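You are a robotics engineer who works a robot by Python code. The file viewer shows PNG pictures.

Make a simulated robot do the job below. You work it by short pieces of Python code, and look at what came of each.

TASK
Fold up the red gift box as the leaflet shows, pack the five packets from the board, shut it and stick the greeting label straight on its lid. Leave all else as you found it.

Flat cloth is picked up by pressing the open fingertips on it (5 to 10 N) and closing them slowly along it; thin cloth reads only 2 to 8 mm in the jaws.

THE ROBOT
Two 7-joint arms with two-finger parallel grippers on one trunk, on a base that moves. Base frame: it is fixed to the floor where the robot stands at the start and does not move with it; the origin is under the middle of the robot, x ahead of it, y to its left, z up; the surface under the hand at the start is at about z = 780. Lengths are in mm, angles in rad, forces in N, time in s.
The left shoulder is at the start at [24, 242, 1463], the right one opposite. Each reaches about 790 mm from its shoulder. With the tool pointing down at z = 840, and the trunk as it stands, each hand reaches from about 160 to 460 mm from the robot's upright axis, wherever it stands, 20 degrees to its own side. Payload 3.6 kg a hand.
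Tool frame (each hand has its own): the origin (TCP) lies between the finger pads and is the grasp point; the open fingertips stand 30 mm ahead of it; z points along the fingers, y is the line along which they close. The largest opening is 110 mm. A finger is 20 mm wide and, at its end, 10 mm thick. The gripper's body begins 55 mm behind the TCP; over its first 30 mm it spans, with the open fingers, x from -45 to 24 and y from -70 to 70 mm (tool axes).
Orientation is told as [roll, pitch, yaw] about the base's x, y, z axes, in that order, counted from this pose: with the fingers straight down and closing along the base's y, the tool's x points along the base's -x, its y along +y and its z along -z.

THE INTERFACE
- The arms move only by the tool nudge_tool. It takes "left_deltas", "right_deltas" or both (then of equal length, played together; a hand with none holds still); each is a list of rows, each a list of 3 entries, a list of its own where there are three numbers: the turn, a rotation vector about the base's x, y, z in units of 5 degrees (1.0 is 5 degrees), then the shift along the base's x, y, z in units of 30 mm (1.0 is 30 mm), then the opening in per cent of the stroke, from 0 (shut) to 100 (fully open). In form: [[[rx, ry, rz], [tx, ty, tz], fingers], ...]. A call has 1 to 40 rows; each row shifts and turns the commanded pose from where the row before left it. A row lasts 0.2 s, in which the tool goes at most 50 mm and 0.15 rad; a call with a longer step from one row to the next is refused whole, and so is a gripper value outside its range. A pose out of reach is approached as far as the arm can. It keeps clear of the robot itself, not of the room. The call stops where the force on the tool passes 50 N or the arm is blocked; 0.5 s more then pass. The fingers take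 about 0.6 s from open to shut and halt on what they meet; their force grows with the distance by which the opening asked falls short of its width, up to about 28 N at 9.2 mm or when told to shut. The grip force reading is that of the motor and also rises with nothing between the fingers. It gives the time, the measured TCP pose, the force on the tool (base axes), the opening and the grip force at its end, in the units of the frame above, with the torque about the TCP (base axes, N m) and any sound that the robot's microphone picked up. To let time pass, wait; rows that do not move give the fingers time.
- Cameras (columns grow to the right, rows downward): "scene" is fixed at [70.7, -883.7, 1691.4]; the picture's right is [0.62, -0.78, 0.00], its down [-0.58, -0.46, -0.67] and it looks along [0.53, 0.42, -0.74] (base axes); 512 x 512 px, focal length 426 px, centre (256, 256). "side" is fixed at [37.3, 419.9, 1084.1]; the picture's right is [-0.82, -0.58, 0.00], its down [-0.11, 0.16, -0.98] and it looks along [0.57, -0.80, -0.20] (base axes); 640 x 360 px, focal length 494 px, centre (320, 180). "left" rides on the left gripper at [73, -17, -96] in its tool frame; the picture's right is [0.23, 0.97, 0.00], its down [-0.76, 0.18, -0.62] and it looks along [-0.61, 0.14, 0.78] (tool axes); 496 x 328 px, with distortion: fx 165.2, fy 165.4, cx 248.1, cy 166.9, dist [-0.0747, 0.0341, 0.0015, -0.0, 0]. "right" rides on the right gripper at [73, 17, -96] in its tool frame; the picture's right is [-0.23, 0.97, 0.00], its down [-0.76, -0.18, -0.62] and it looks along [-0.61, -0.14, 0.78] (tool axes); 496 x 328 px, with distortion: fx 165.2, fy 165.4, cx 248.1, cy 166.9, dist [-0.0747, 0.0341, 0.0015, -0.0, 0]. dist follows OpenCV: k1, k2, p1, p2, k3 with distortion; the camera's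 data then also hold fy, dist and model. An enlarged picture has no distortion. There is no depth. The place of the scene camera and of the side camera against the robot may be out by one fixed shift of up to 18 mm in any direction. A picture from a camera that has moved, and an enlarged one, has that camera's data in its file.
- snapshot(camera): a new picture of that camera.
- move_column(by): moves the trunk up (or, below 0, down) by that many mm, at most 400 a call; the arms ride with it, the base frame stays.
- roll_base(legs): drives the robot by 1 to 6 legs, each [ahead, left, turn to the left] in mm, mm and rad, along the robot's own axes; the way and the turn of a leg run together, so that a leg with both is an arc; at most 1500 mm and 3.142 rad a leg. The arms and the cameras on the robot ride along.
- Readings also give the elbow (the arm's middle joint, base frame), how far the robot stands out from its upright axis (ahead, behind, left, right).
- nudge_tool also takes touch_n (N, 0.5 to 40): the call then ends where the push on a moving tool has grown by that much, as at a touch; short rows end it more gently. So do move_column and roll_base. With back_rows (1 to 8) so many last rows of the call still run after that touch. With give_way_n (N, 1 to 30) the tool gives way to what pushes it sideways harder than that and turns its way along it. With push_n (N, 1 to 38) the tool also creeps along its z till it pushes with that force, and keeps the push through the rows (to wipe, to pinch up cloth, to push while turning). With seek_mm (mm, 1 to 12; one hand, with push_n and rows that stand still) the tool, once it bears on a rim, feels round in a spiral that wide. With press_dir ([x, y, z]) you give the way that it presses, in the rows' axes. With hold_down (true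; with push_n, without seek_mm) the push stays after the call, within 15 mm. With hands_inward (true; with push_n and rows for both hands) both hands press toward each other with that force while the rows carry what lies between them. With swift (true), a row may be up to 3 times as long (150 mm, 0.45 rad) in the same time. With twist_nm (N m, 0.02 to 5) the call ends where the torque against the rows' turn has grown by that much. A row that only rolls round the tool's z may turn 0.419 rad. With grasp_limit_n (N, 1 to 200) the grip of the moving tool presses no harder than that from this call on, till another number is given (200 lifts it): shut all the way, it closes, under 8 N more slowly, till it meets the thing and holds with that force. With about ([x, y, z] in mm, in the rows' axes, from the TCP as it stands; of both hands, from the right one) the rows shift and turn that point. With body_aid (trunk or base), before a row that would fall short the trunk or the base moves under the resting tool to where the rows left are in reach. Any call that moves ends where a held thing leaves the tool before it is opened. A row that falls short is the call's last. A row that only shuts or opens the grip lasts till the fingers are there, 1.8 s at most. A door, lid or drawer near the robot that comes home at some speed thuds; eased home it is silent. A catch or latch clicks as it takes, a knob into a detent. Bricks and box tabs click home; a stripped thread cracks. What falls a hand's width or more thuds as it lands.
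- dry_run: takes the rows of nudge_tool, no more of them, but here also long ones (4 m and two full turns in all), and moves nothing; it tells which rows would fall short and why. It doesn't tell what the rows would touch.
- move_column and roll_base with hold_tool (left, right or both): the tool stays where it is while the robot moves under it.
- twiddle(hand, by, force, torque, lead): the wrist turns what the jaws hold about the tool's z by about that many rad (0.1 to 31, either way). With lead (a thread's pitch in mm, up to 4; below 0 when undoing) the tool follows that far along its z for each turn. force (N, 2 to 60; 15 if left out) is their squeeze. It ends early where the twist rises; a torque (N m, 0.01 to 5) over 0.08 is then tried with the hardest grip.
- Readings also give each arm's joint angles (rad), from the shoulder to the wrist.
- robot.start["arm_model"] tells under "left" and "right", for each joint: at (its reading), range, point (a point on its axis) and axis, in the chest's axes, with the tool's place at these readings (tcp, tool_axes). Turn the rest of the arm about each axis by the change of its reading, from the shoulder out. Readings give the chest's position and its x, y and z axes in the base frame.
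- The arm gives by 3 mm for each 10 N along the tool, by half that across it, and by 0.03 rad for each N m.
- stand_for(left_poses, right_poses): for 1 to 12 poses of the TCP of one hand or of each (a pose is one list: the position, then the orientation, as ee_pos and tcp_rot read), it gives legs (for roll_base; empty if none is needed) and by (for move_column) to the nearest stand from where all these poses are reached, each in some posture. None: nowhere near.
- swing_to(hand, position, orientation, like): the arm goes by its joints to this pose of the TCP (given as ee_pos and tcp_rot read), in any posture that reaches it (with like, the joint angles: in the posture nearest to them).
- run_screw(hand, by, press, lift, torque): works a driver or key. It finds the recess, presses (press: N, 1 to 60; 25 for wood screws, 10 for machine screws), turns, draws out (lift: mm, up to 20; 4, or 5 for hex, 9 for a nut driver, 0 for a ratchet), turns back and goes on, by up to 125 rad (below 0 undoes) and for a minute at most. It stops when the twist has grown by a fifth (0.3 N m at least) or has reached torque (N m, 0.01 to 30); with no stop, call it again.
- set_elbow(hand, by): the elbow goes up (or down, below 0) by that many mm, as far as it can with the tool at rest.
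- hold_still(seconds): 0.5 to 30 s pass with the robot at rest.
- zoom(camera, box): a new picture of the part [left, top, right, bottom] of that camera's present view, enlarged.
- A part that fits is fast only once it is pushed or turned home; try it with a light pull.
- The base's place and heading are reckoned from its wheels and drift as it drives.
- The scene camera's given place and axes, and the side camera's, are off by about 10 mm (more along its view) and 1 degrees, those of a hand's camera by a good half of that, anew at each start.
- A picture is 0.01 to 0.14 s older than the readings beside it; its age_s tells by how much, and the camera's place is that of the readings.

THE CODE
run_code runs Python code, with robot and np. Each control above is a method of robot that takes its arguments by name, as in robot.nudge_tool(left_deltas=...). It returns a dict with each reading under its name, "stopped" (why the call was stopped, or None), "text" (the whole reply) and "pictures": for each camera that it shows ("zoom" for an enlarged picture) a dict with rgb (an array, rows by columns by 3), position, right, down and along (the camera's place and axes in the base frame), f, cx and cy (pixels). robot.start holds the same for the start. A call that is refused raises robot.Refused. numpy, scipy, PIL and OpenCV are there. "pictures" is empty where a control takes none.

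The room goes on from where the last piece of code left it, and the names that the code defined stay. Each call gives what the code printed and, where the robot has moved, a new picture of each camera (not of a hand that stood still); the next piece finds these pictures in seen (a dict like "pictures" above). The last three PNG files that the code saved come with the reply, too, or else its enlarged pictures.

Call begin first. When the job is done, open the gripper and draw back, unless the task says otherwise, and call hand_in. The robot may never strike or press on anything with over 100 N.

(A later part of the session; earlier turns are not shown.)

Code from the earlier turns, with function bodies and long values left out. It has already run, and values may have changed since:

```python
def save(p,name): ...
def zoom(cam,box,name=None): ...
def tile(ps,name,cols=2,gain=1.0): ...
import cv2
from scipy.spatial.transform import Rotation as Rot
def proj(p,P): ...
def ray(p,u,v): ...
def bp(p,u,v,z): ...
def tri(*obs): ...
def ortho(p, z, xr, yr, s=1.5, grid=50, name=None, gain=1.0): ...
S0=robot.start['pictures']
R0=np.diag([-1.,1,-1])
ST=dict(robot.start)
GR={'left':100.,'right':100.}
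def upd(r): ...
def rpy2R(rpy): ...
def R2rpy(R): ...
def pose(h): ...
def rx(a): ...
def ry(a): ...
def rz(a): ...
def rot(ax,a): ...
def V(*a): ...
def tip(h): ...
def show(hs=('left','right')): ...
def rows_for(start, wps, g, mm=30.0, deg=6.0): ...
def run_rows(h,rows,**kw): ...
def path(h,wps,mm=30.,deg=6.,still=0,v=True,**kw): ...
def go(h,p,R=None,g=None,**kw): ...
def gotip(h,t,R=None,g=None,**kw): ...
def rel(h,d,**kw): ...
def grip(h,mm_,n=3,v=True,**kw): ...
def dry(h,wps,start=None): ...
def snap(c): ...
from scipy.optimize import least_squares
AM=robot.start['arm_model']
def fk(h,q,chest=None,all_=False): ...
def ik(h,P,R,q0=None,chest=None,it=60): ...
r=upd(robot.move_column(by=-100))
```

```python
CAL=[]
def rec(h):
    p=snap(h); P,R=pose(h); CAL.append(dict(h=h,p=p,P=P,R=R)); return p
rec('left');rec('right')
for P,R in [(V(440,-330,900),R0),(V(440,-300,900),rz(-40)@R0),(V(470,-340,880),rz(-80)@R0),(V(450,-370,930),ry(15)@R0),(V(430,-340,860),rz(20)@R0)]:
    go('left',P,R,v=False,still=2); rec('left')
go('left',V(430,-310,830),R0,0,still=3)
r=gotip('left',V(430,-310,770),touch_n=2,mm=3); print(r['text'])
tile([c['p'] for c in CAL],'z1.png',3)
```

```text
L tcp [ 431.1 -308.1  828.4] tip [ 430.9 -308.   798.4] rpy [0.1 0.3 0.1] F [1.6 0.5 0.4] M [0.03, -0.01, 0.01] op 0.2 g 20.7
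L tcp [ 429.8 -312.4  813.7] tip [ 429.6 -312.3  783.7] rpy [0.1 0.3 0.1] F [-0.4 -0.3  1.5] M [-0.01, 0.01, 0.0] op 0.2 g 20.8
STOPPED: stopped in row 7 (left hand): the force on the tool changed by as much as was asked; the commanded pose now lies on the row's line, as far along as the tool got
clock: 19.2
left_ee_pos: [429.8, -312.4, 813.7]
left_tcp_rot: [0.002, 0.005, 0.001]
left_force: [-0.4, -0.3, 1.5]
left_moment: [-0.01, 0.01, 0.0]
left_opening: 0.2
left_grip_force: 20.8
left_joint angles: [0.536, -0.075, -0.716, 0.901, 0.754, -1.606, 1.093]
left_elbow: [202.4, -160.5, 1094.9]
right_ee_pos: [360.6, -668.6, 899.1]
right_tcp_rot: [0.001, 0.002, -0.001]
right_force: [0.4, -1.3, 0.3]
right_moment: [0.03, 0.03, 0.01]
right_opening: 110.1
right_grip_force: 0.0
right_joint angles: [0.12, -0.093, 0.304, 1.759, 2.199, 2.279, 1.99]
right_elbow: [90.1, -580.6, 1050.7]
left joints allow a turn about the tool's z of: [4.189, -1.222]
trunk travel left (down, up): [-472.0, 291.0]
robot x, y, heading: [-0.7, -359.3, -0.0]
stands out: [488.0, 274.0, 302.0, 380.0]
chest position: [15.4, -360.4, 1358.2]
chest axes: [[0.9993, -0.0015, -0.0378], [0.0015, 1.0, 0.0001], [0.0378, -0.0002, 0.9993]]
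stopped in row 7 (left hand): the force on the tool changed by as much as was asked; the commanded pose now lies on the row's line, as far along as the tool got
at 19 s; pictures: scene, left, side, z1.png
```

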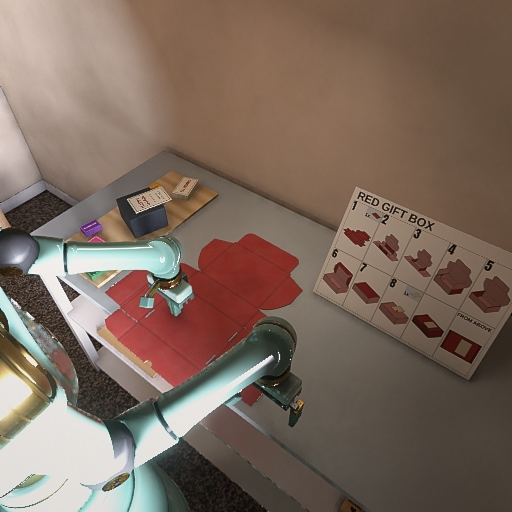

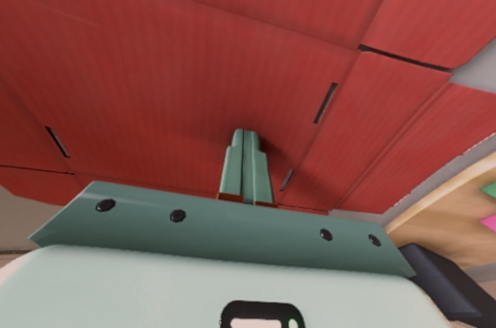

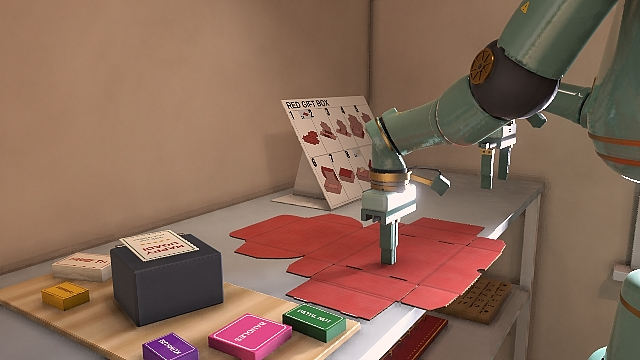

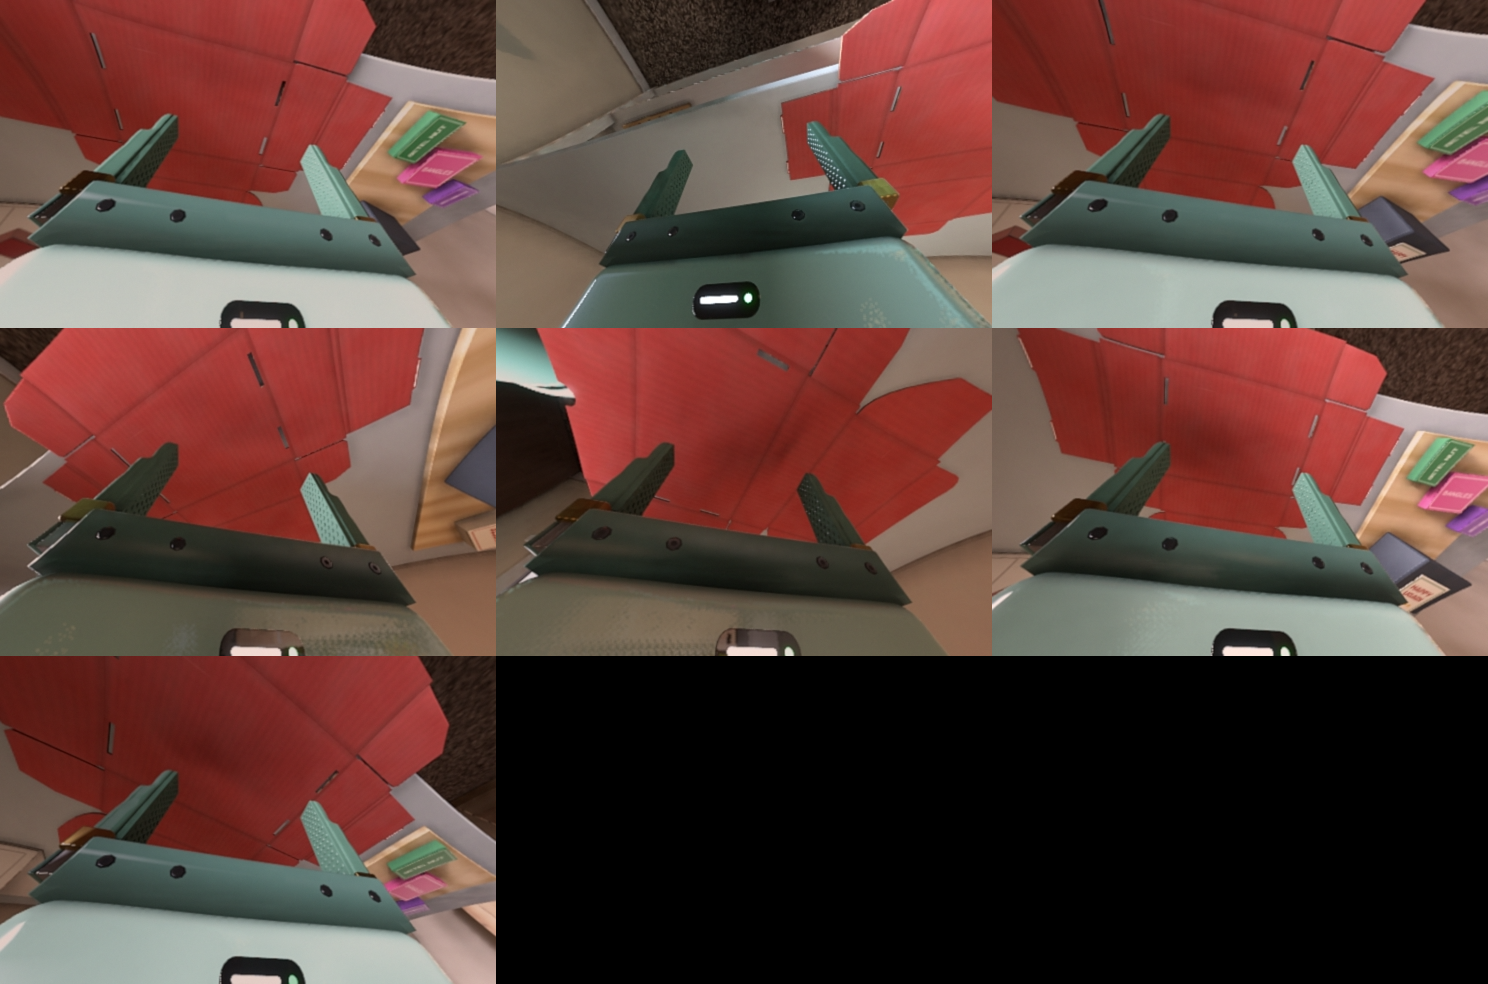

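```python
def settle(t=0.8):
    return upd(robot.hold_still(seconds=t))
CAL=[c for c in CAL if False]
rel('left',[0,0,60],v=False)
for P,R in [(V(410,-300,910),R0),(V(440,-330,900),R0),(V(440,-300,900),rz(-40)@R0),(V(450,-300,900),rz(-80)@R0),(V(450,-370,930),ry(15)@R0),(V(430,-340,860),rz(20)@R0),(V(400,-330,920),rz(50)@R0)]:
    go('left',P,R,100,v=False); settle(1.2); rec('left')
go('left',V(330,-130,960),R0,v=False)
for P,R in [(V(410,-440,910),R0),(V(440,-410,900),R0),(V(440,-440,900),rz(40)@R0),(V(450,-440,900),rz(80)@R0),(V(450,-370,930),ry(15)@R0),(V(430,-400,860),rz(-20)@R0),(V(400,-410,920),rz(-50)@R0)]:
    go('right',P,R,100,v=False); settle(1.2); rec('right')
go('right',V(420,-700,830),R0,0,v=False); settle(1)
gotip('right',V(420,-700,770),touch_n=2,mm=3); settle(0.6); show()
go('right',V(300,-760,900),R0,v=False); settle(1)
REF=zoom('scene',[95,215,315,435],'z1.png'); REFa=zoom('scene',[95,255,215,375]);REFb=zoom('scene',[175,295,295,415]);REFc=zoom('scene',[185,220,305,340])
SID=zoom('side',[220,180,520,349],'z2.png')
```

```text
R tcp [ 417.  -700.8  809.9] tip [ 416.9 -700.7  779.9] rpy [0.2 0.1 0.2] F [-0.6  0.3  1.9] M [0.01, 0.01, 0.02] op 0.0 g 20.4
STOPPED: stopped in row 9 (right hand): the force on the tool changed by as much as was asked; the commanded pose now lies on the row's line, as far along as the tool got
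L tcp [ 327.8 -130.2  960.4] tip [ 327.8 -130.1  930.4] rpy [ 0.3 -0.1 -0.2] F [ 0.2  0.1 -0.2] M [0.01, 0.03, 0.01] op 109.5 g 0.1
R tcp [ 417.  -700.8  809.9] tip [ 416.9 -700.7  779.9] rpy [0.2 0.1 0.2] F [-0.6 -0.8  1.1] M [0.01, 0.01, -0.02] op 0.0 g 20.0
at 72 s; pictures: scene, right, left, side, z1.png, z2.png
```

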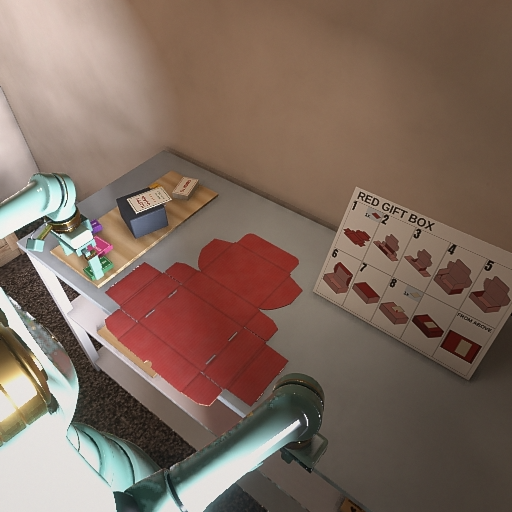

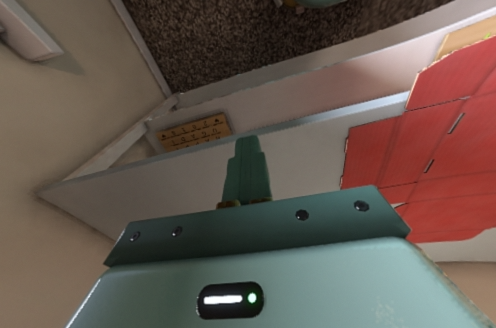

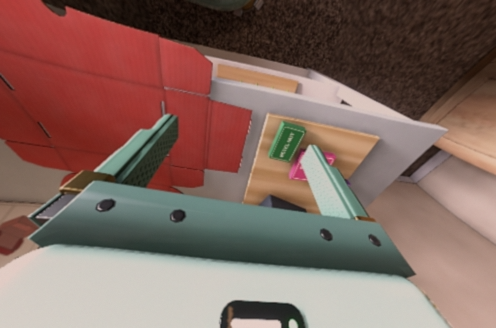

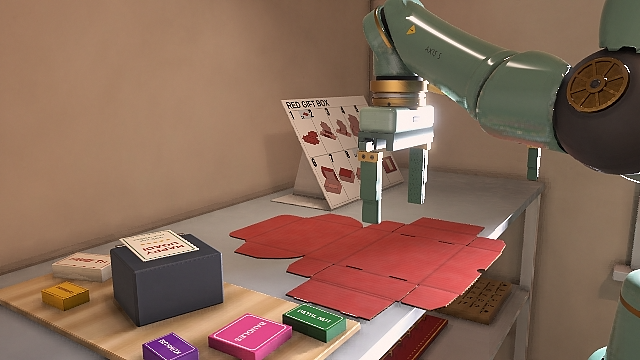

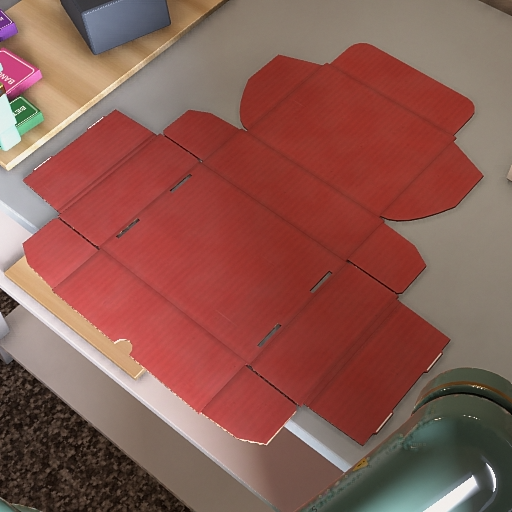

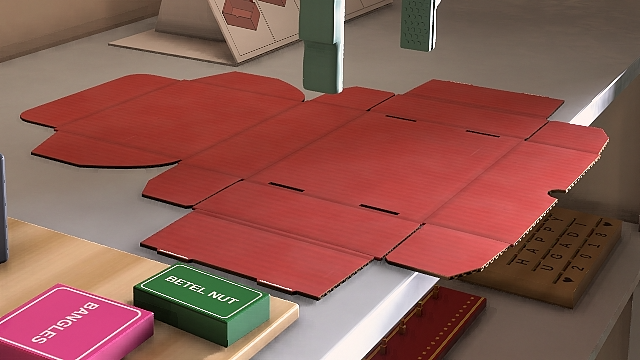

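```python
ortho(REFa,783.3,(280,600),(-400,-110),s=3.2,grid=20,name='z1.png',gain=1.3)
ortho(REFb,783.3,(280,600),(-650,-360),s=3.2,grid=20,name='z2.png',gain=1.3)
ortho(REFc,783.3,(550,800),(-560,-210),s=3.2,grid=20,name='z3.png',gain=1.5)
```

```text
at 72 s; pictures: z1.png, z2.png, z3.png
```

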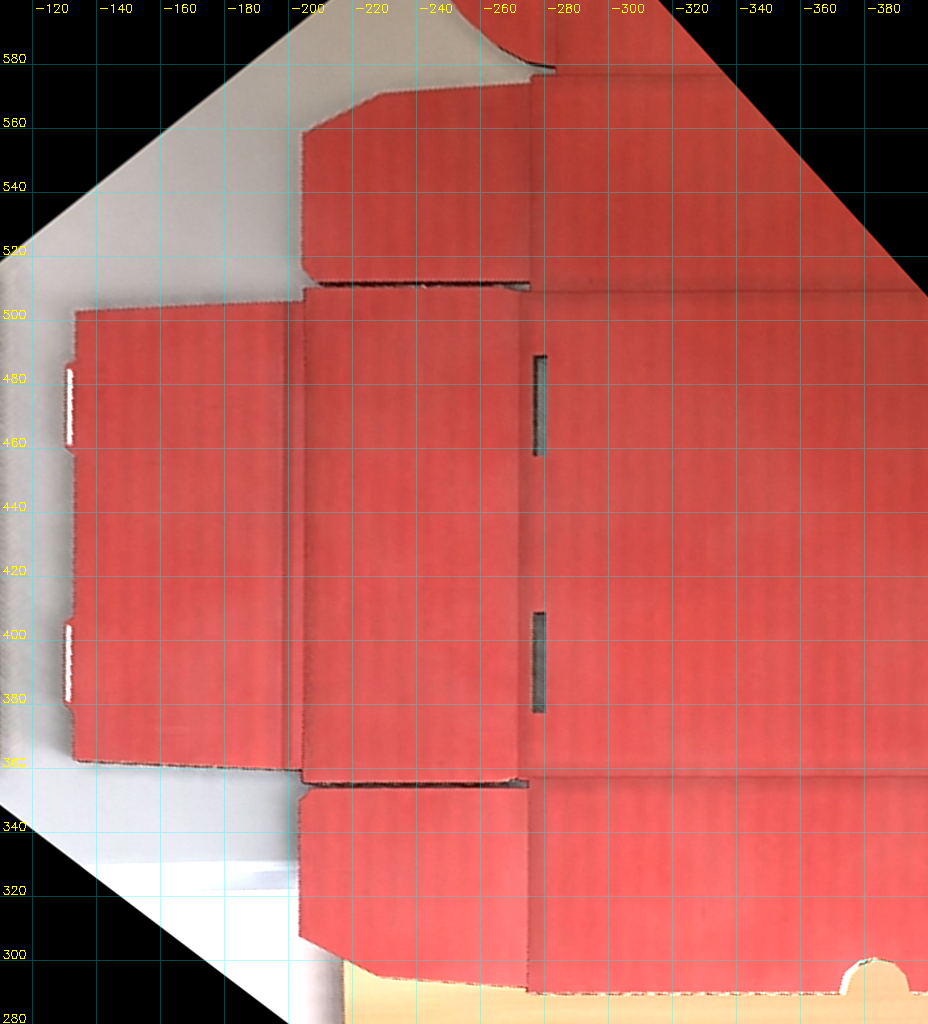

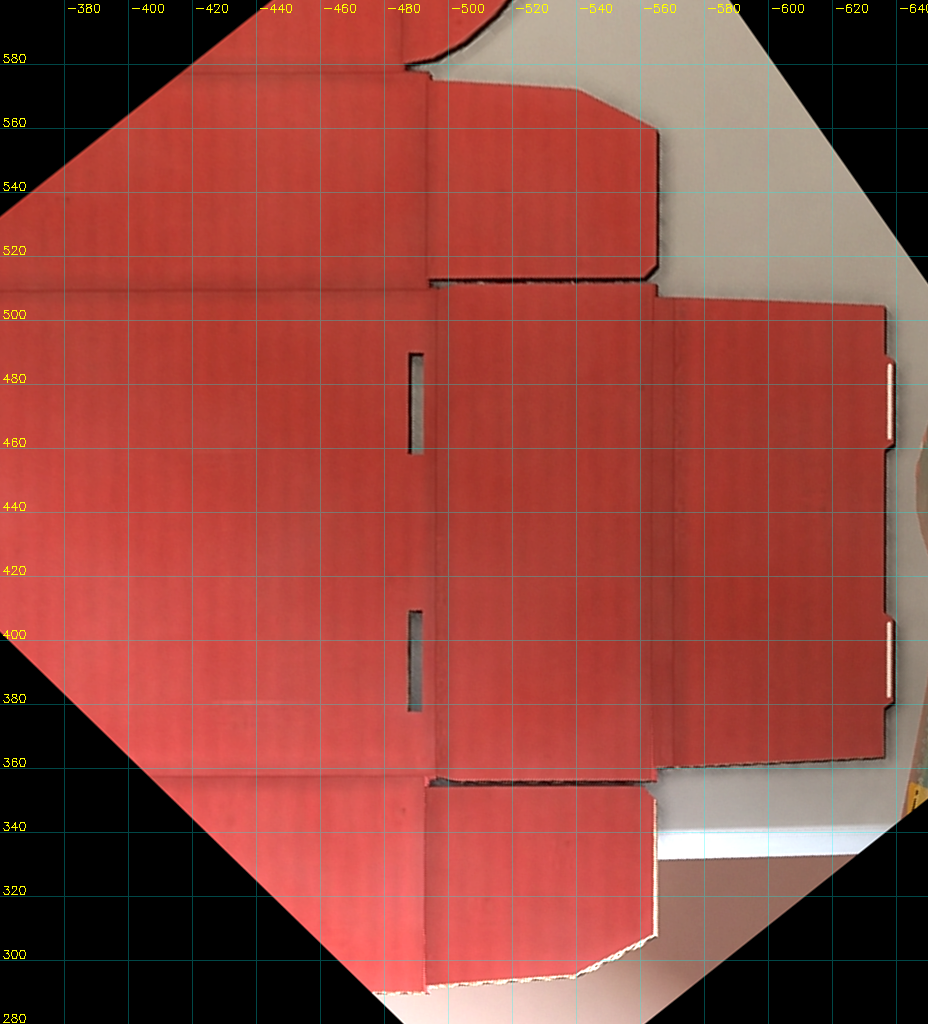

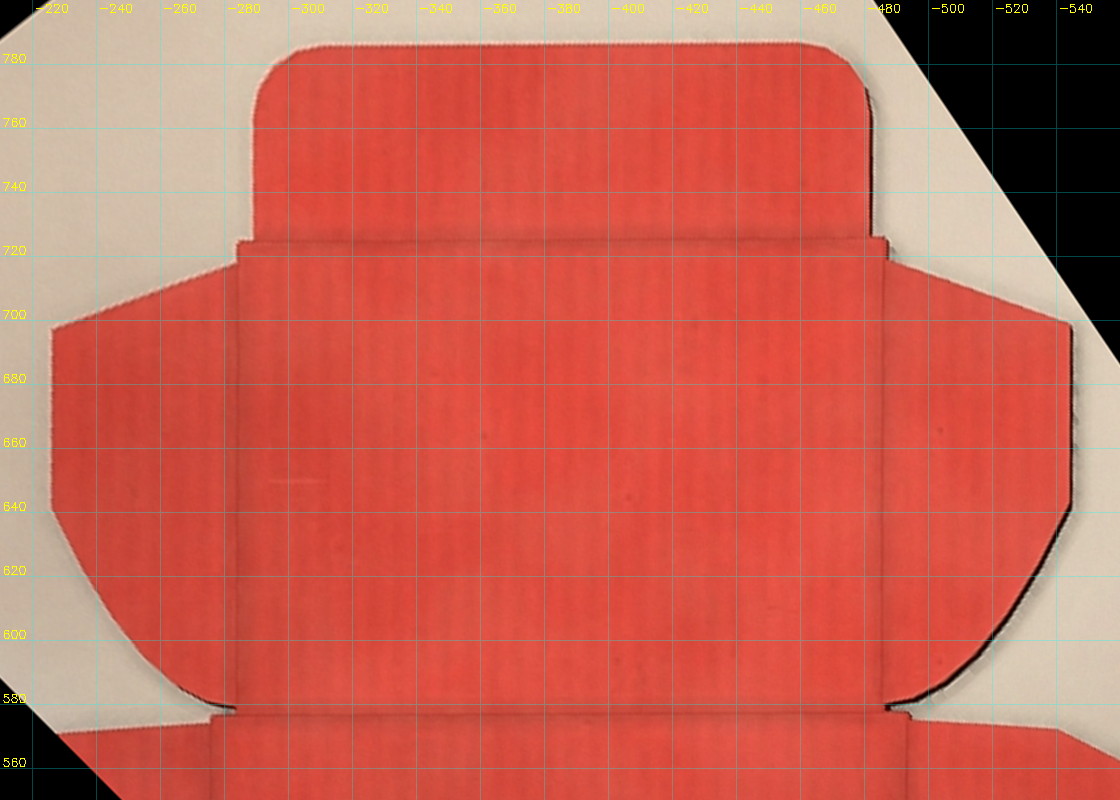

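```python
from scipy.ndimage import map_coordinates
half=[(-143.8,10.5),(-143.8,109.3),(-141.3,109.5),(-138.5,156),(-125.5,180.8),(-83,180.8),None,(-73.5,181),(-70.5,252),(-55,252),None,(-25,252),(25,252),None,(55,252),(70.5,252),(73.5,181),None,(83,180.8),(125,180.8),(138,156),(141.3,109.5),None,(150,117),(161,130),(180,145),(208,159.3),(264,159.3),(284.5,101.2),None,(292,96.3),(331,96.3),None,(353,74),(353,0)]
EP=[];EN=[]
for sg in(1,-1):
    for a_,b_ in zip(half[:-1],half[1:]):
        if a_ is None or b_ is None or (a_[0]>=150 and a_[0]<208): continue
        a_=V(*a_);b_=V(*b_);L=np.linalg.norm(b_-a_)
        if L<12: continue
        t=(b_-a_)/L;n=V(-t[1],t[0])
        for s in np.linspace(4,L-4,max(2,int(L/9))):
            EP.append((a_+t*s)*[1,sg]);EN.append(n*[1,sg])
    for su in(1,-1):
        for u in (30,40,50):
            EP.append(V(su*u,sg*103.7));EN.append(V(0,sg));EP.append(V(su*u,sg*108));EN.append(V(0,-sg))
EP=np.array(EP);EN=np.array(EN)
def blank2w(B,uw,z=783.3):
    c,s=np.cos(B[2]),np.sin(B[2]);uw=np.atleast_2d(uw)*B[3]
    return np.stack([B[0]+c*uw[:,0]-s*uw[:,1],B[1]+s*uw[:,0]+c*uw[:,1],np.full(len(uw),z)],1)
def corr(p,c,Rt=None):
    q=dict(p);Rt=np.eye(3) if Rt is None else Rt
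    dR=Rot.from_rotvec(Rt@np.radians(c[3:6])).as_matrix()
    q['position']=np.array(p['position'])+Rt@c[:3]
    for k in('right','down','along'): q[k]=dR@np.array(p[k])
    return q
views=[(c['h'],c['p'],c['R']) for c in CAL]+[('scene',p,None) for p in(REF,REFa,REFb,REFc)]+[('side',SID,None)]
idx={'left':0,'right':6,'scene':12,'side':18}
def findedges(q,B,rng):
    im=q['rgb'].astype(float);red=im[...,0]-im[...,1];teal=im[...,1]-im[...,0]
    ss=np.linspace(-rng,rng,int(rng*8)+1);out=[]
    for i in range(len(EP)):
        uv=proj(q,blank2w(B,EP[i]+ss[:,None]*EN[i]))
        if np.isnan(uv).any() or uv.min()<2 or uv[:,0].max()>im.shape[1]-3 or uv[:,1].max()>im.shape[0]-3: continue
        if 'dist' in q and uv[:,1].max()>200: continue
        f=map_coordinates(red,[uv[:,1]-.5,uv[:,0]-.5],order=1)
        if (map_coordinates(teal,[uv[:,1]-.5,uv[:,0]-.5],order=1)>8).any(): continue
        hi=f[:3].mean();lo=f.min()
        if hi<40 or lo>0.45*hi: continue
        k=np.argmax(f<(hi+lo)/2)
        if k==0: continue
        a=(f[k-1]-(hi+lo)/2)/(f[k-1]-f[k]);out.append((i,*(uv[k-1]*(1-a)+uv[k]*a)))
    return np.array(out)
x=np.zeros(28);x[24:]=[433.6,-384.3,0.002,1]
# rough starts
x[12:15]=[-6,14,0];x[24:26]=[427.6,-370.3]
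def res(x,obs,prior=True):
    B=x[24:];out=[]
    for (h,p,Rt),o in zip(views,obs):
        if len(o)==0: continue
        q=corr(p,x[idx[h]:idx[h]+6],Rt);ii=o[:,0].astype(int)
        a=proj(q,blank2w(B,EP[ii]));b=proj(q,blank2w(B,EP[ii]+np.stack([-EN[ii,1],EN[ii,0]],1)))
        t=b-a;t/=np.linalg.norm(t,axis=1)[:,None];d=o[:,1:]-a
        out.append((d[:,0]*t[:,1]-d[:,1]*t[:,0])*(1 if h in('left','right') else 0.7))
    out=np.nan_to_num(np.concatenate(out))
    pr=np.r_[x[0:3]/5,x[3:6]/.6,x[6:9]/5,x[9:12]/.6,x[12:15]/15,x[15:18]/1,x[18:21]/15,x[21:24]/1]
    return np.r_[out,pr]
for rng in(18,12,8,5,3,3):
    obs=[findedges(corr(p,x[idx[h]:idx[h]+6],Rt),x[24:],rng) for h,p,Rt in views]
    s=least_squares(res,x,args=(obs,),loss='soft_l1',f_scale=0.7,x_scale=np.r_[np.ones(26),.01,.01]);x=s.x
    print(rng,[len(o) for o in obs],np.median(np.abs(s.fun)))
with np.printoptions(precision=3): print(x[:24].reshape(4,6),x[24:])
def draw_pts(q,P,col=(0,255,0),im=None):
    im=q['rgb'].copy() if im is None else im
    for u,v in proj(q,P):
        if np.isfinite(u) and abs(u)<3000 and abs(v)<3000: cv2.circle(im,(int(u),int(v)),1,col,-1)
    return im
tile([draw_pts(corr(p,x[idx[h]:idx[h]+6],Rt),blank2w(x[24:],EP)) for h,p,Rt in [views[i] for i in(0,3,7,10,14,18)]],'z1.png',2)
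```

```text
18 [66, 62, 55, 52, 57, 51, 57, 69, 62, 56, 56, 59, 59, 60, 185, 71, 55, 60, 8] 0.31169282366426493
12 [67, 67, 54, 59, 61, 53, 61, 74, 72, 70, 60, 74, 69, 69, 186, 73, 58, 65, 32] 0.31833032986838816
8 [68, 67, 56, 59, 64, 55, 66, 77, 72, 73, 60, 77, 71, 71, 186, 75, 61, 67, 43] 0.2987304285160083
5 [70, 68, 58, 61, 69, 56, 58, 78, 74, 74, 61, 79, 75, 75, 186, 75, 61, 68, 61] 0.26467012665047135
3 [60, 67, 59, 55, 66, 48, 38, 80, 75, 72, 63, 82, 76, 76, 186, 76, 61, 69, 89] 0.18266536087861096
3 [60, 67, 57, 55, 66, 46, 36, 80, 75, 72, 63, 82, 76, 76, 186, 76, 61, 69, 111] 0.17948082164361573
[[ -0.761   3.295   1.939  -0.272  -0.803   0.525]
 [  5.591   1.966  -6.386   0.04   -0.218   1.237]
 [-13.724   1.423   7.584   0.527  -0.302   0.26 ]
 [ 22.612  11.135  12.487   0.035   0.029  -0.448]] [ 428.205 -365.062    0.003    1.018]
at 72 s; pictures: z1.png
```

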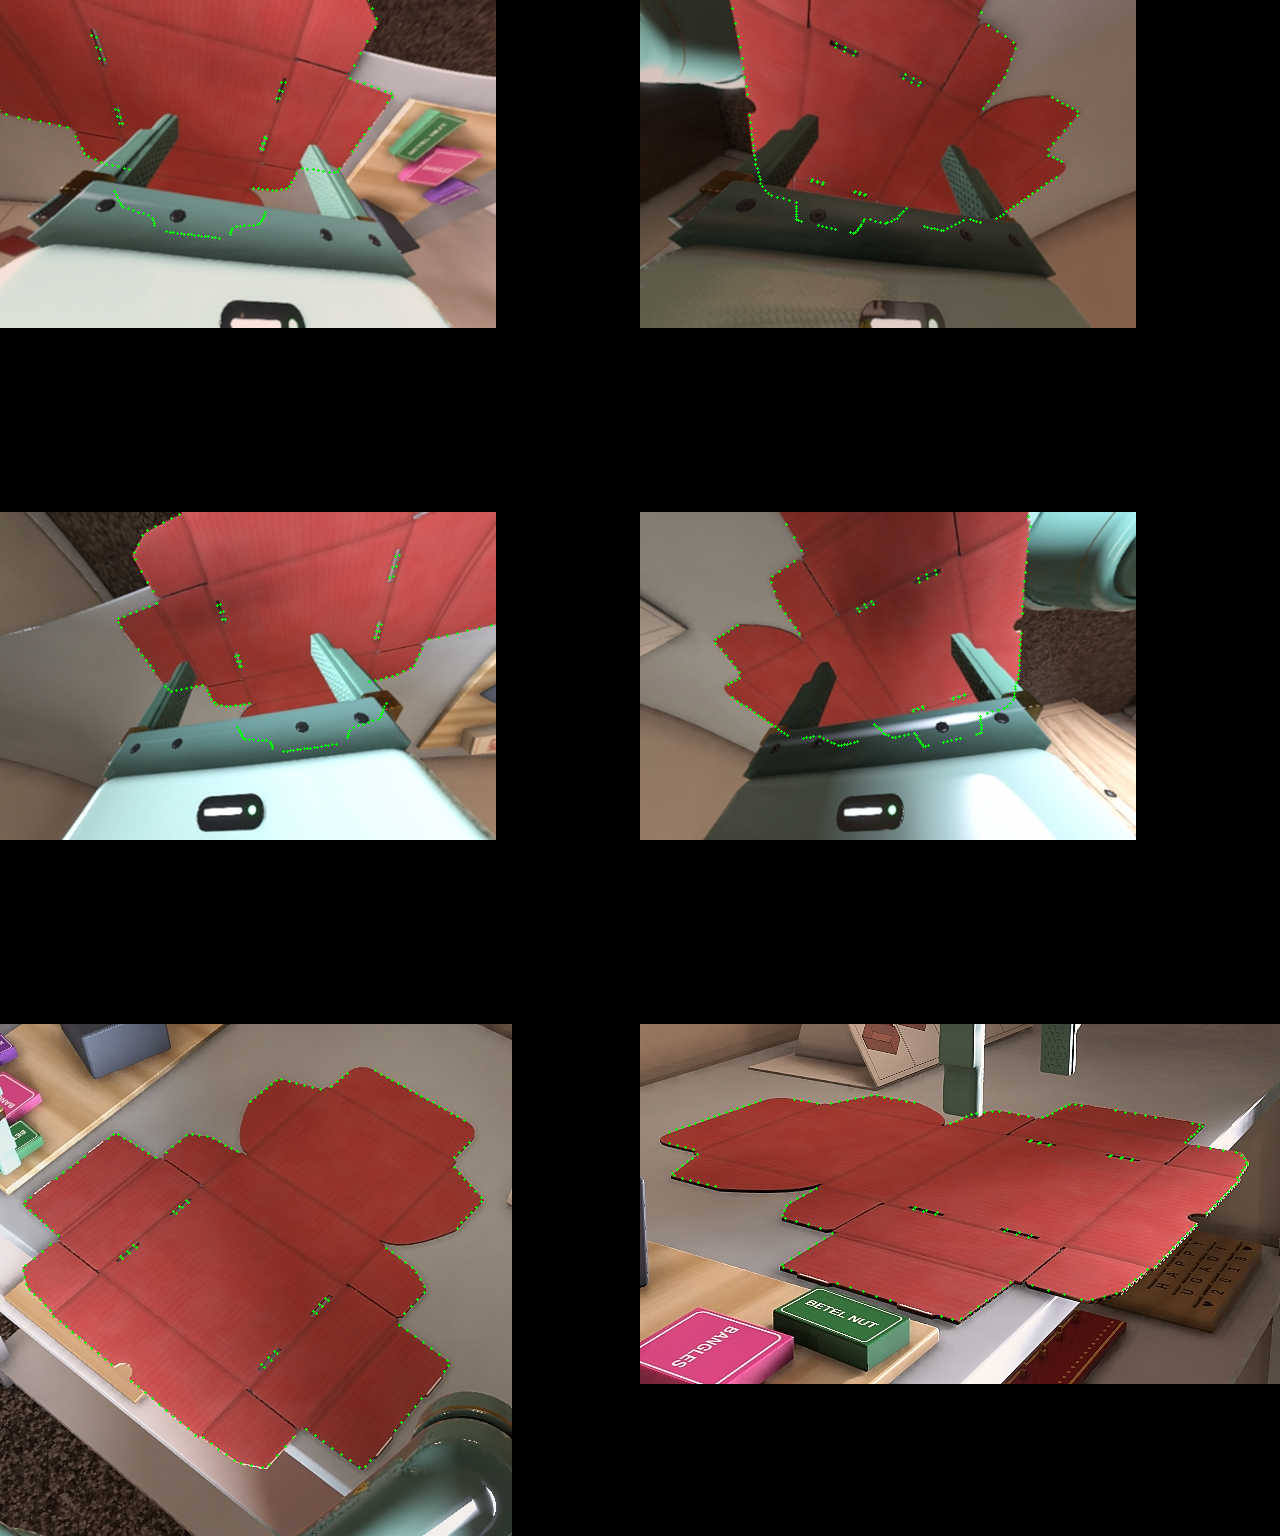

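```python
CC={h:x[idx[h]:idx[h]+6].copy() for h in idx}
def cal(c,p):
    if c in('left','right'): return corr(p,CC[c],pose(c)[1])
    return corr(p,CC[c])
def csnap(c): return cal(c,snap(c))
def czoom(c,box): return cal(c,zoom(c,box))
SC=1.018
def mir(P): return [(u,-w) for u,w in P]
def sym(P): return P+mir(P)[::-1]
# name:(parent, hinge point, hinge axis(u,w), polygon)
PAN={'base':(None,None,None,sym([(-76,112),(76,112)])),
 'F':('base',(-76,0),(0,1),sym([(-76,109.3),(-143.8,109.3),(-143.8,10.5),(-135,6)])),
 'B':('base',(76,0),(0,-1),sym([(76,109.3),(143.8,109.3)])),
 'lid':('B',(143.8,0),(0,-1),sym([(143.8,101.2),(291.8,101.2)])),
 'T':('lid',(291.8,0),(0,-1),sym([(291.8,96.3),(331,96.3),(346.5,90),(353,74)]))}
for s_,sg in(('l',1),('r',-1)):
    m=lambda P:[(u,w*sg) for u,w in P]
    PAN['eF'+s_]=('F',(0,109.3*sg),(sg,0),m([(-79,109.3),(-141.3,109.3),(-138.5,156),(-125.5,180.8),(-83,180.8),(-79,177)]))
    PAN['eB'+s_]=('B',(0,109.3*sg),(sg,0),m([(79,109.3),(141.3,109.3),(138.5,156),(125.5,180.8),(83,180.8),(79,177)]))
    PAN['S'+s_]=('base',(0,112*sg),(sg,0),m([(-77.3,112),(77.3,112),(77.3,180),(-77.3,180)]))
    PAN['m'+s_]=('S'+s_,(0,180*sg),(sg,0),m([(-73.5,180),(73.5,180),(73.3,186.5),(-73.3,186.5)]))
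    PAN['I'+s_]=('m'+s_,(0,186.5*sg),(sg,0),m([(-73.3,186.5),(73.3,186.5),(70.5,252),(54,252),(53,255),(27,255),(26,252),(-26,252),(-27,255),(-53,255),(-54,252),(-70.5,252)]))
    PAN['f'+s_]=('lid',(0,101.2*sg),(sg,0),m([(146,101.2),(147,110),(151,118),(161,130),(180,145),(208,159.3),(264,159.3),(284.5,101.2)]))
BOX=dict(x=428.2,y=-365.1,th=0.17,z=781.7,**{k:0. for k in PAN if k!='base'})
def frames(B):
    Fm={}
    for k,(par,hp,ax,poly) in PAN.items():
        if par is None: Fm[k]=(rz(B['th'])@ry(B.get('pitch',0))@rx(B.get('roll',0)),V(B['x'],B['y'],B['z']));continue
        Rp,tp=Fm[par];hp3=V(*hp,0)*SC;Rh=rot((*ax,0),B[k]);Fm[k]=(Rp@Rh,tp+Rp@(hp3-Rh@hp3))
    return Fm
def ppt(B,k,u,w,n=0.):
    R,t=frames(B)[k];return R@V(u*SC,w*SC,n)+t
def polys(B,n=0.):
    Fm=frames(B);return {k:np.array([Fm[k][0]@V(u*SC,w*SC,n)+Fm[k][1] for u,w in PAN[k][3]]) for k in PAN}
def boxedges(lo,hi):
    C=np.array([[a,b,c] for a in(lo[0],hi[0]) for b in(lo[1],hi[1]) for c in(lo[2],hi[2])],float)
    return [C[[i,j]] for i in range(8) for j in range(i) if bin(i^j).count('1')==1]
def gboxes(op):
    o=op/2;return [((-10,o,-5),(10,o+10,30)),((-10,-o-10,-5),(10,-o,30)),((-11,o,-55),(11,o+15,-5)),((-11,-o-15,-55),(11,-o,-5)),((-45,-70,-85),(24,70,-55))]
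def line3(im,q,P,col,k=1):
    P=np.array(P);Q=np.concatenate([np.linspace(a,b,8) for a,b in zip(P[:-1],P[1:])]);uv=(proj(q,Q)*k-.5)
    for a,b in zip(uv[:-1],uv[1:]):
        if np.isfinite(a).all() and np.isfinite(b).all() and np.abs(np.r_[a,b]).max()<4000: cv2.line(im,tuple((a*16).astype(int)),tuple((b*16).astype(int)),col,1,cv2.LINE_AA,4)
def over(q,B=None,hands=(),k=1,gain=1.0,only=None):
    im=np.clip(cv2.resize(q['rgb'],None,fx=k,fy=k,interpolation=cv2.INTER_CUBIC)*float(gain),0,255).astype(np.uint8)
    if B is not None:
        for n,P in polys(B).items():
            if only is None or n in only: line3(im,q,np.vstack([P,P[:1]]),(0,255,0),k)
    for h in hands:
        p,R=pose(h)
        for lo,hi in gboxes(ST[h+'_opening']):
            for e in boxedges(lo,hi): line3(im,q,e@R.T+p,(255,255,0),k)
    return im
FULL={'scene':{k:v for k,v in S0['scene'].items()},'side':{k:v for k,v in S0['side'].items()}}
def zat(c,P,half):
    # zoom of camera c round world point P, half-width in mm
    q=cal(c,FULL[c]) if c in FULL else csnap(c)
    u,v=proj(q,P)[0];r=half*q['f']/np.linalg.norm(np.array(P)-q['position']);H,W=q['rgb'].shape[:2]
    r=min(max(r,W/14),W/2);rv=r*H/W;u=np.clip(u,r,W-r);v=np.clip(v,rv,H-rv)
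    return czoom(c,[u-r,v-rv,u+r,v+rv])
go('left',V(430,-300,900),R0,50,v=False);settle(1);show()
tile([over(zat('scene',pose('left')[0],130),BOX,['left']),over(zat('side',pose('left')[0]+[0,0,20],200),BOX,['left']),over(csnap('left'),BOX,['left']),over(csnap('right'),BOX,['right'])],'z1.png')
```

```text
L tcp [ 432.4 -302.   899.6] tip [ 432.5 -302.1  869.6] rpy [-0.3 -0.3  0. ] F [ 0.2 -0.2  0.6] M [-0.01, 0.0, 0.01] op 55.6 g 0.1
R tcp [ 303.5 -759.9  901.9] tip [ 303.4 -759.8  871.9] rpy [0.3 0.1 0.2] F [ 0.  -0.7  0.7] M [0.01, 0.0, 0.02] op 0.0 g 20.8
at 75 s; pictures: scene, left, side, z1.png
```

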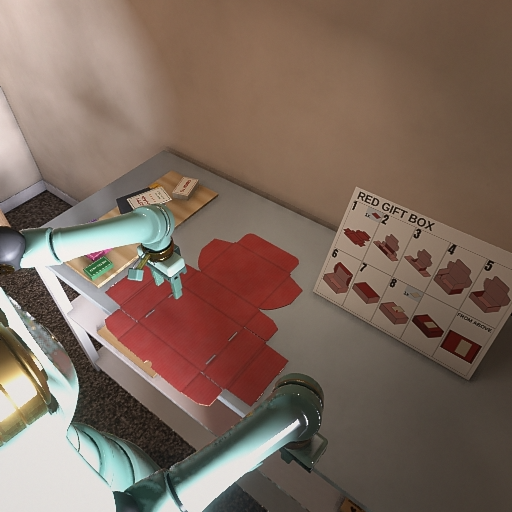

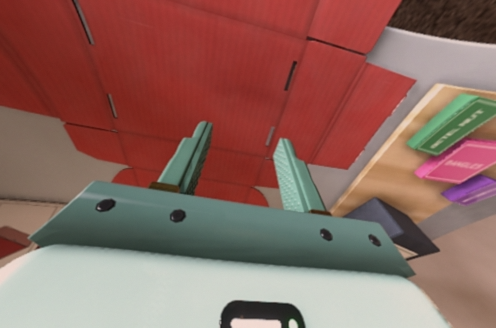

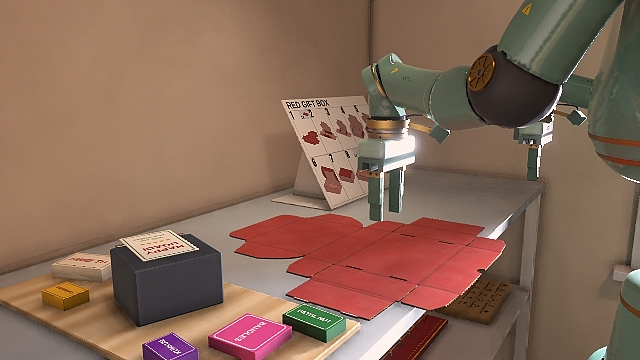

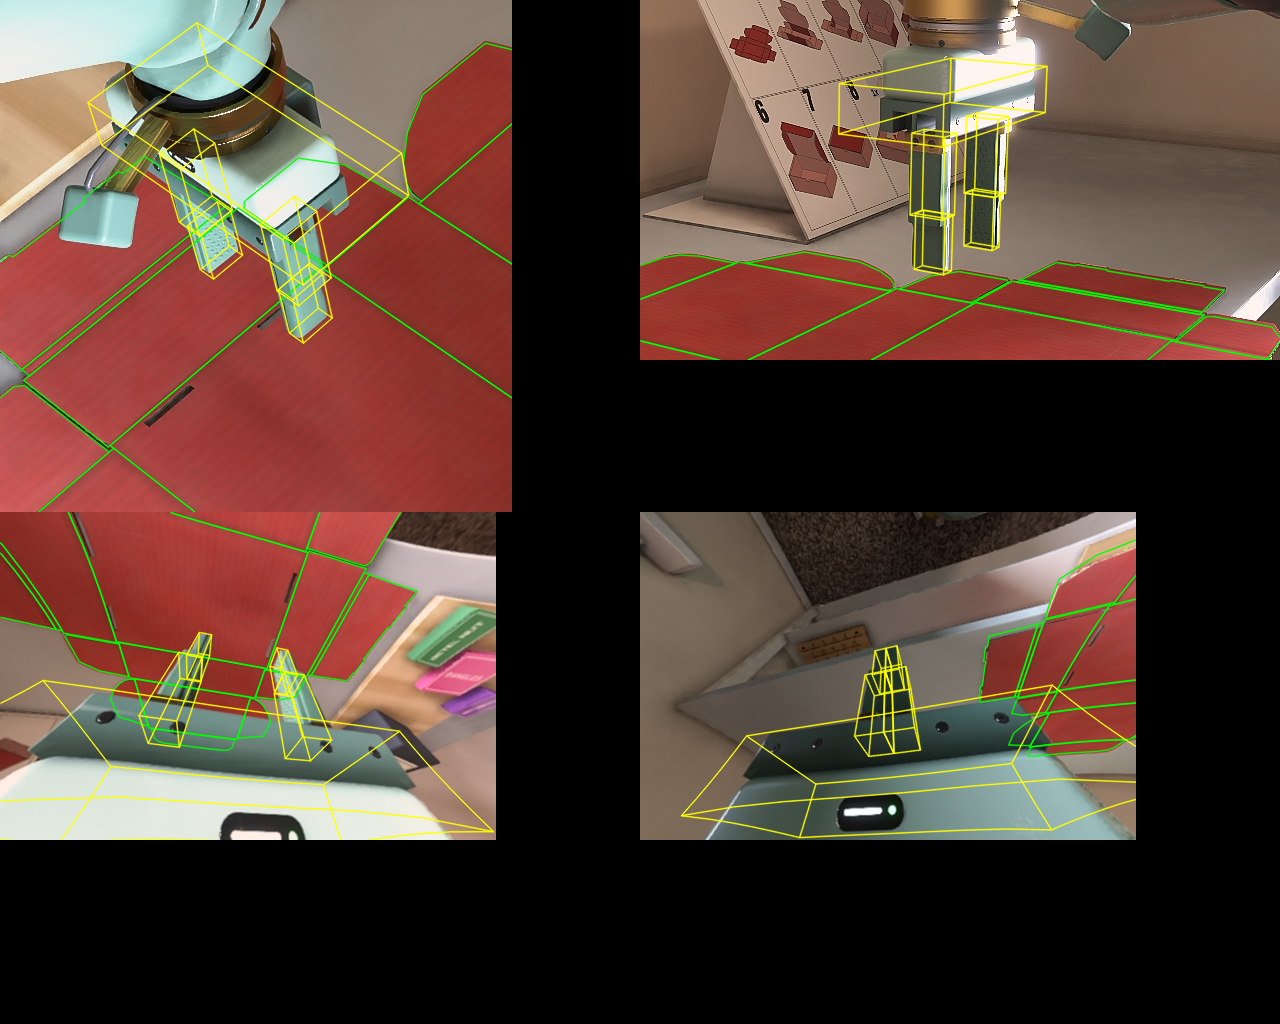

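```python
def fine(h,p,R=None,g=None,tol=0.8,**kw):
    if R is None: R=pose(h)[1]
    go(h,p,R,g,v=False,**kw);settle(0.7)
    for i in range(2):
        if np.linalg.norm(pose(h)[0]-p)<tol: break
        go(h,p,R,v=False,still=2);settle(0.5)
def finetip(h,t,R=None,g=None,**kw):
    if R is None: R=pose(h)[1]
    fine(h,np.array(t,float)-30*R[:,2],R,g,**kw)
def hold(h,n=10):
    rel(h,[0,0,-25],touch_n=2,mm=3,v=False)
    r=upd(robot.nudge_tool(**{h+'_deltas':[[[0,0,0],[0,0,0],GR[h]]]*8},push_n=n,hold_down=True,press_dir=[0,0,-1]));show(h);return r
def look(B=None,c=None,half=220,name='z1.png',hands=(),cams=('scene','side','left','right'),gain=1.2):
    B_=BOX if B is None else B
    c=V(B_['x'],B_['y'],830) if c is None else c
    global LAST
    LAST={k:(zat(k,c,half*(1.3 if k=='side' else 1)) if k in FULL else csnap(k)) for k in cams}
    tile([over(LAST[k],B,hands,k={'scene':1.25,'side':1.15}.get(k,1.45),gain=gain) for k in cams],name)
RL=ry(-45)@R0
print(dry('left',[(V(240,-310,860),RL),(V(260,-310,778),RL),(V(360,-310,850),RL)]))
RR=rz(70)@R0
print(dry('right',[(V(430,-440,900),RR),(V(430,-440,813),RR)]))
```

```text
left hand would fall short: row 2 (row 2: the arm would meet the robot's body; short by 46.0 mm and 0.0 rad; another posture of the arm reaches the last pose; with body_aid the robot looks for a place from which the rows are in reach)
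every row is in reach
at 75 s; pictures: scene, side
```

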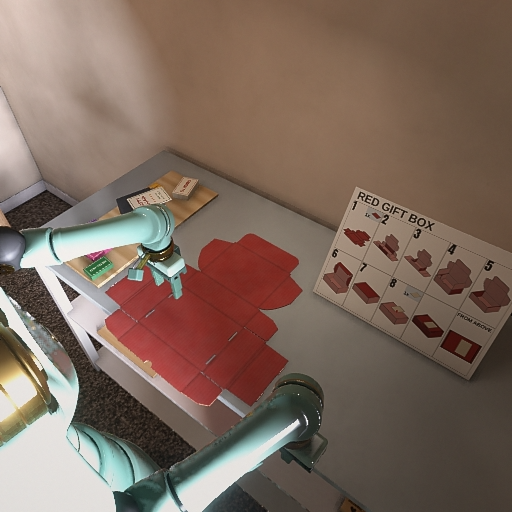

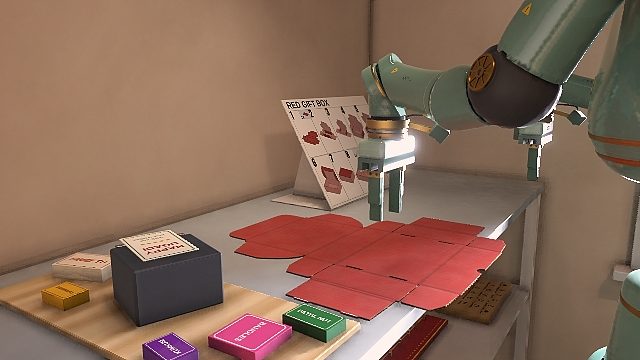

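```python
for nm,RL in [('y-90,t30',ry(-30)@rz(-90)@R0),('y-90,t45',ry(-45)@rz(-90)@R0),('y0,t30',ry(-30)@R0),('y-90,t35,roll',ry(-35)@rx(-25)@rz(-90)@R0),('y-90,t45,roll',ry(-45)@rx(-30)@rz(-90)@R0)]:
    print(nm,RL[:,2].round(2),dry('left',[(V(250,-300,860),RL),(V(255,-300,778),RL),(V(275,-300,790),RL),(V(360,-300,850),RL)])[:250])
```

```text
y-90,t30 [ 0.5  0.  -0.9] every row is in reach
y-90,t45 [ 0.7  0.  -0.7] every row is in reach
y0,t30 [ 0.5  0.  -0.9] every row is in reach
y-90,t35,roll [ 0.5 -0.4 -0.7] every row is in reach
y-90,t45,roll [ 0.6 -0.5 -0.6] every row is in reach
at 75 s; pictures: scene, side
```

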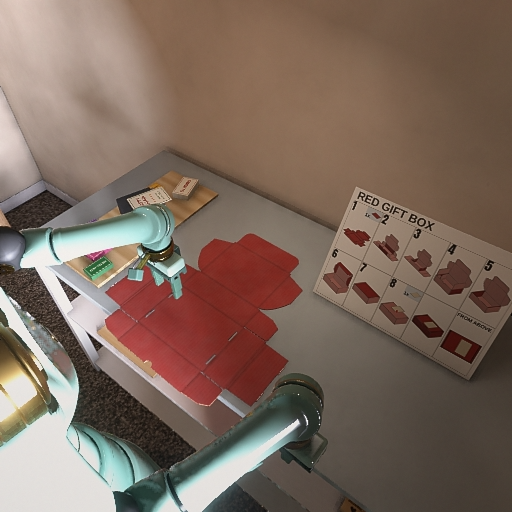

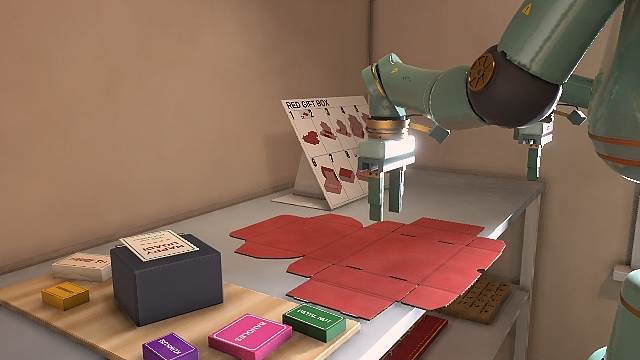

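```python
RL=ry(-45)@rz(-90)@R0
go('left',V(260,-290,880),RL,0,v=False)
go('right',V(430,-460,900),RR,0,v=False)
finetip('right',V(430,-450,795),RR)
hold('right',10)
def fpath(C,o,L,a,R,ins=14,hw=10):
    # tip-centre place for a finger (orientation R) folding a panel of length L, hinged at C, lying along o, at angle a
    up=V(0,0,1);d=R[:,2];ax=np.cross(o,up);dp=d-ax*(d@ax);dp/=np.linalg.norm(dp)
    e=np.degrees(np.arctan2(-dp@up,-dp@o));nrm=-o*np.sin(np.radians(e))+up*np.cos(np.radians(e))
    w=o*np.cos(np.radians(a))+up*np.sin(np.radians(a));n=-o*np.sin(np.radians(a))+up*np.cos(np.radians(a))
    K=C+w*L-1.6*n+dp*ins if a<e else C+w*(L-ins)-1.6*n
    return K-nrm*hw
C=ppt(BOX,'base',-76,64);o=V(-1,0,0)
t0=fpath(C,o,69,0,RL);print(C,t0)
gotip('left',t0+[-25,0,30],RL,v=False);gotip('left',t0+[-20,0,0],RL,v=False);finetip('left',t0+[0,0,-6],RL);show()
look(BOX)
```

```text
R tcp [ 429.5 -450.6  813.6] tip [ 429.4 -450.5  783.6] rpy [ 0.2 -0.1 70.3] F [-3.1 -2.5  9. ] M [-0.06, 0.06, 0.02] op 0.0 g 19.9
[ 350.6 -300.2  781.7] [ 284.5 -300.2  763.1]
L tcp [ 262.9 -302.7  778. ] tip [ 284.1 -302.7  756.8] rpy [ 45.   -0.1 -90.1] F [ 0.3 -1.  -0.3] M [-0.03, 0.01, -0.01] op 0.2 g 20.7
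R tcp [ 429.6 -450.5  813.6] tip [ 429.5 -450.4  783.6] rpy [ 0.2 -0.1 70.3] F [-2.9 -1.2 10.1] M [-0.02, 0.03, 0.0] op 0.0 g 20.2
at 95 s; pictures: scene, right, left, side, z1.png
```

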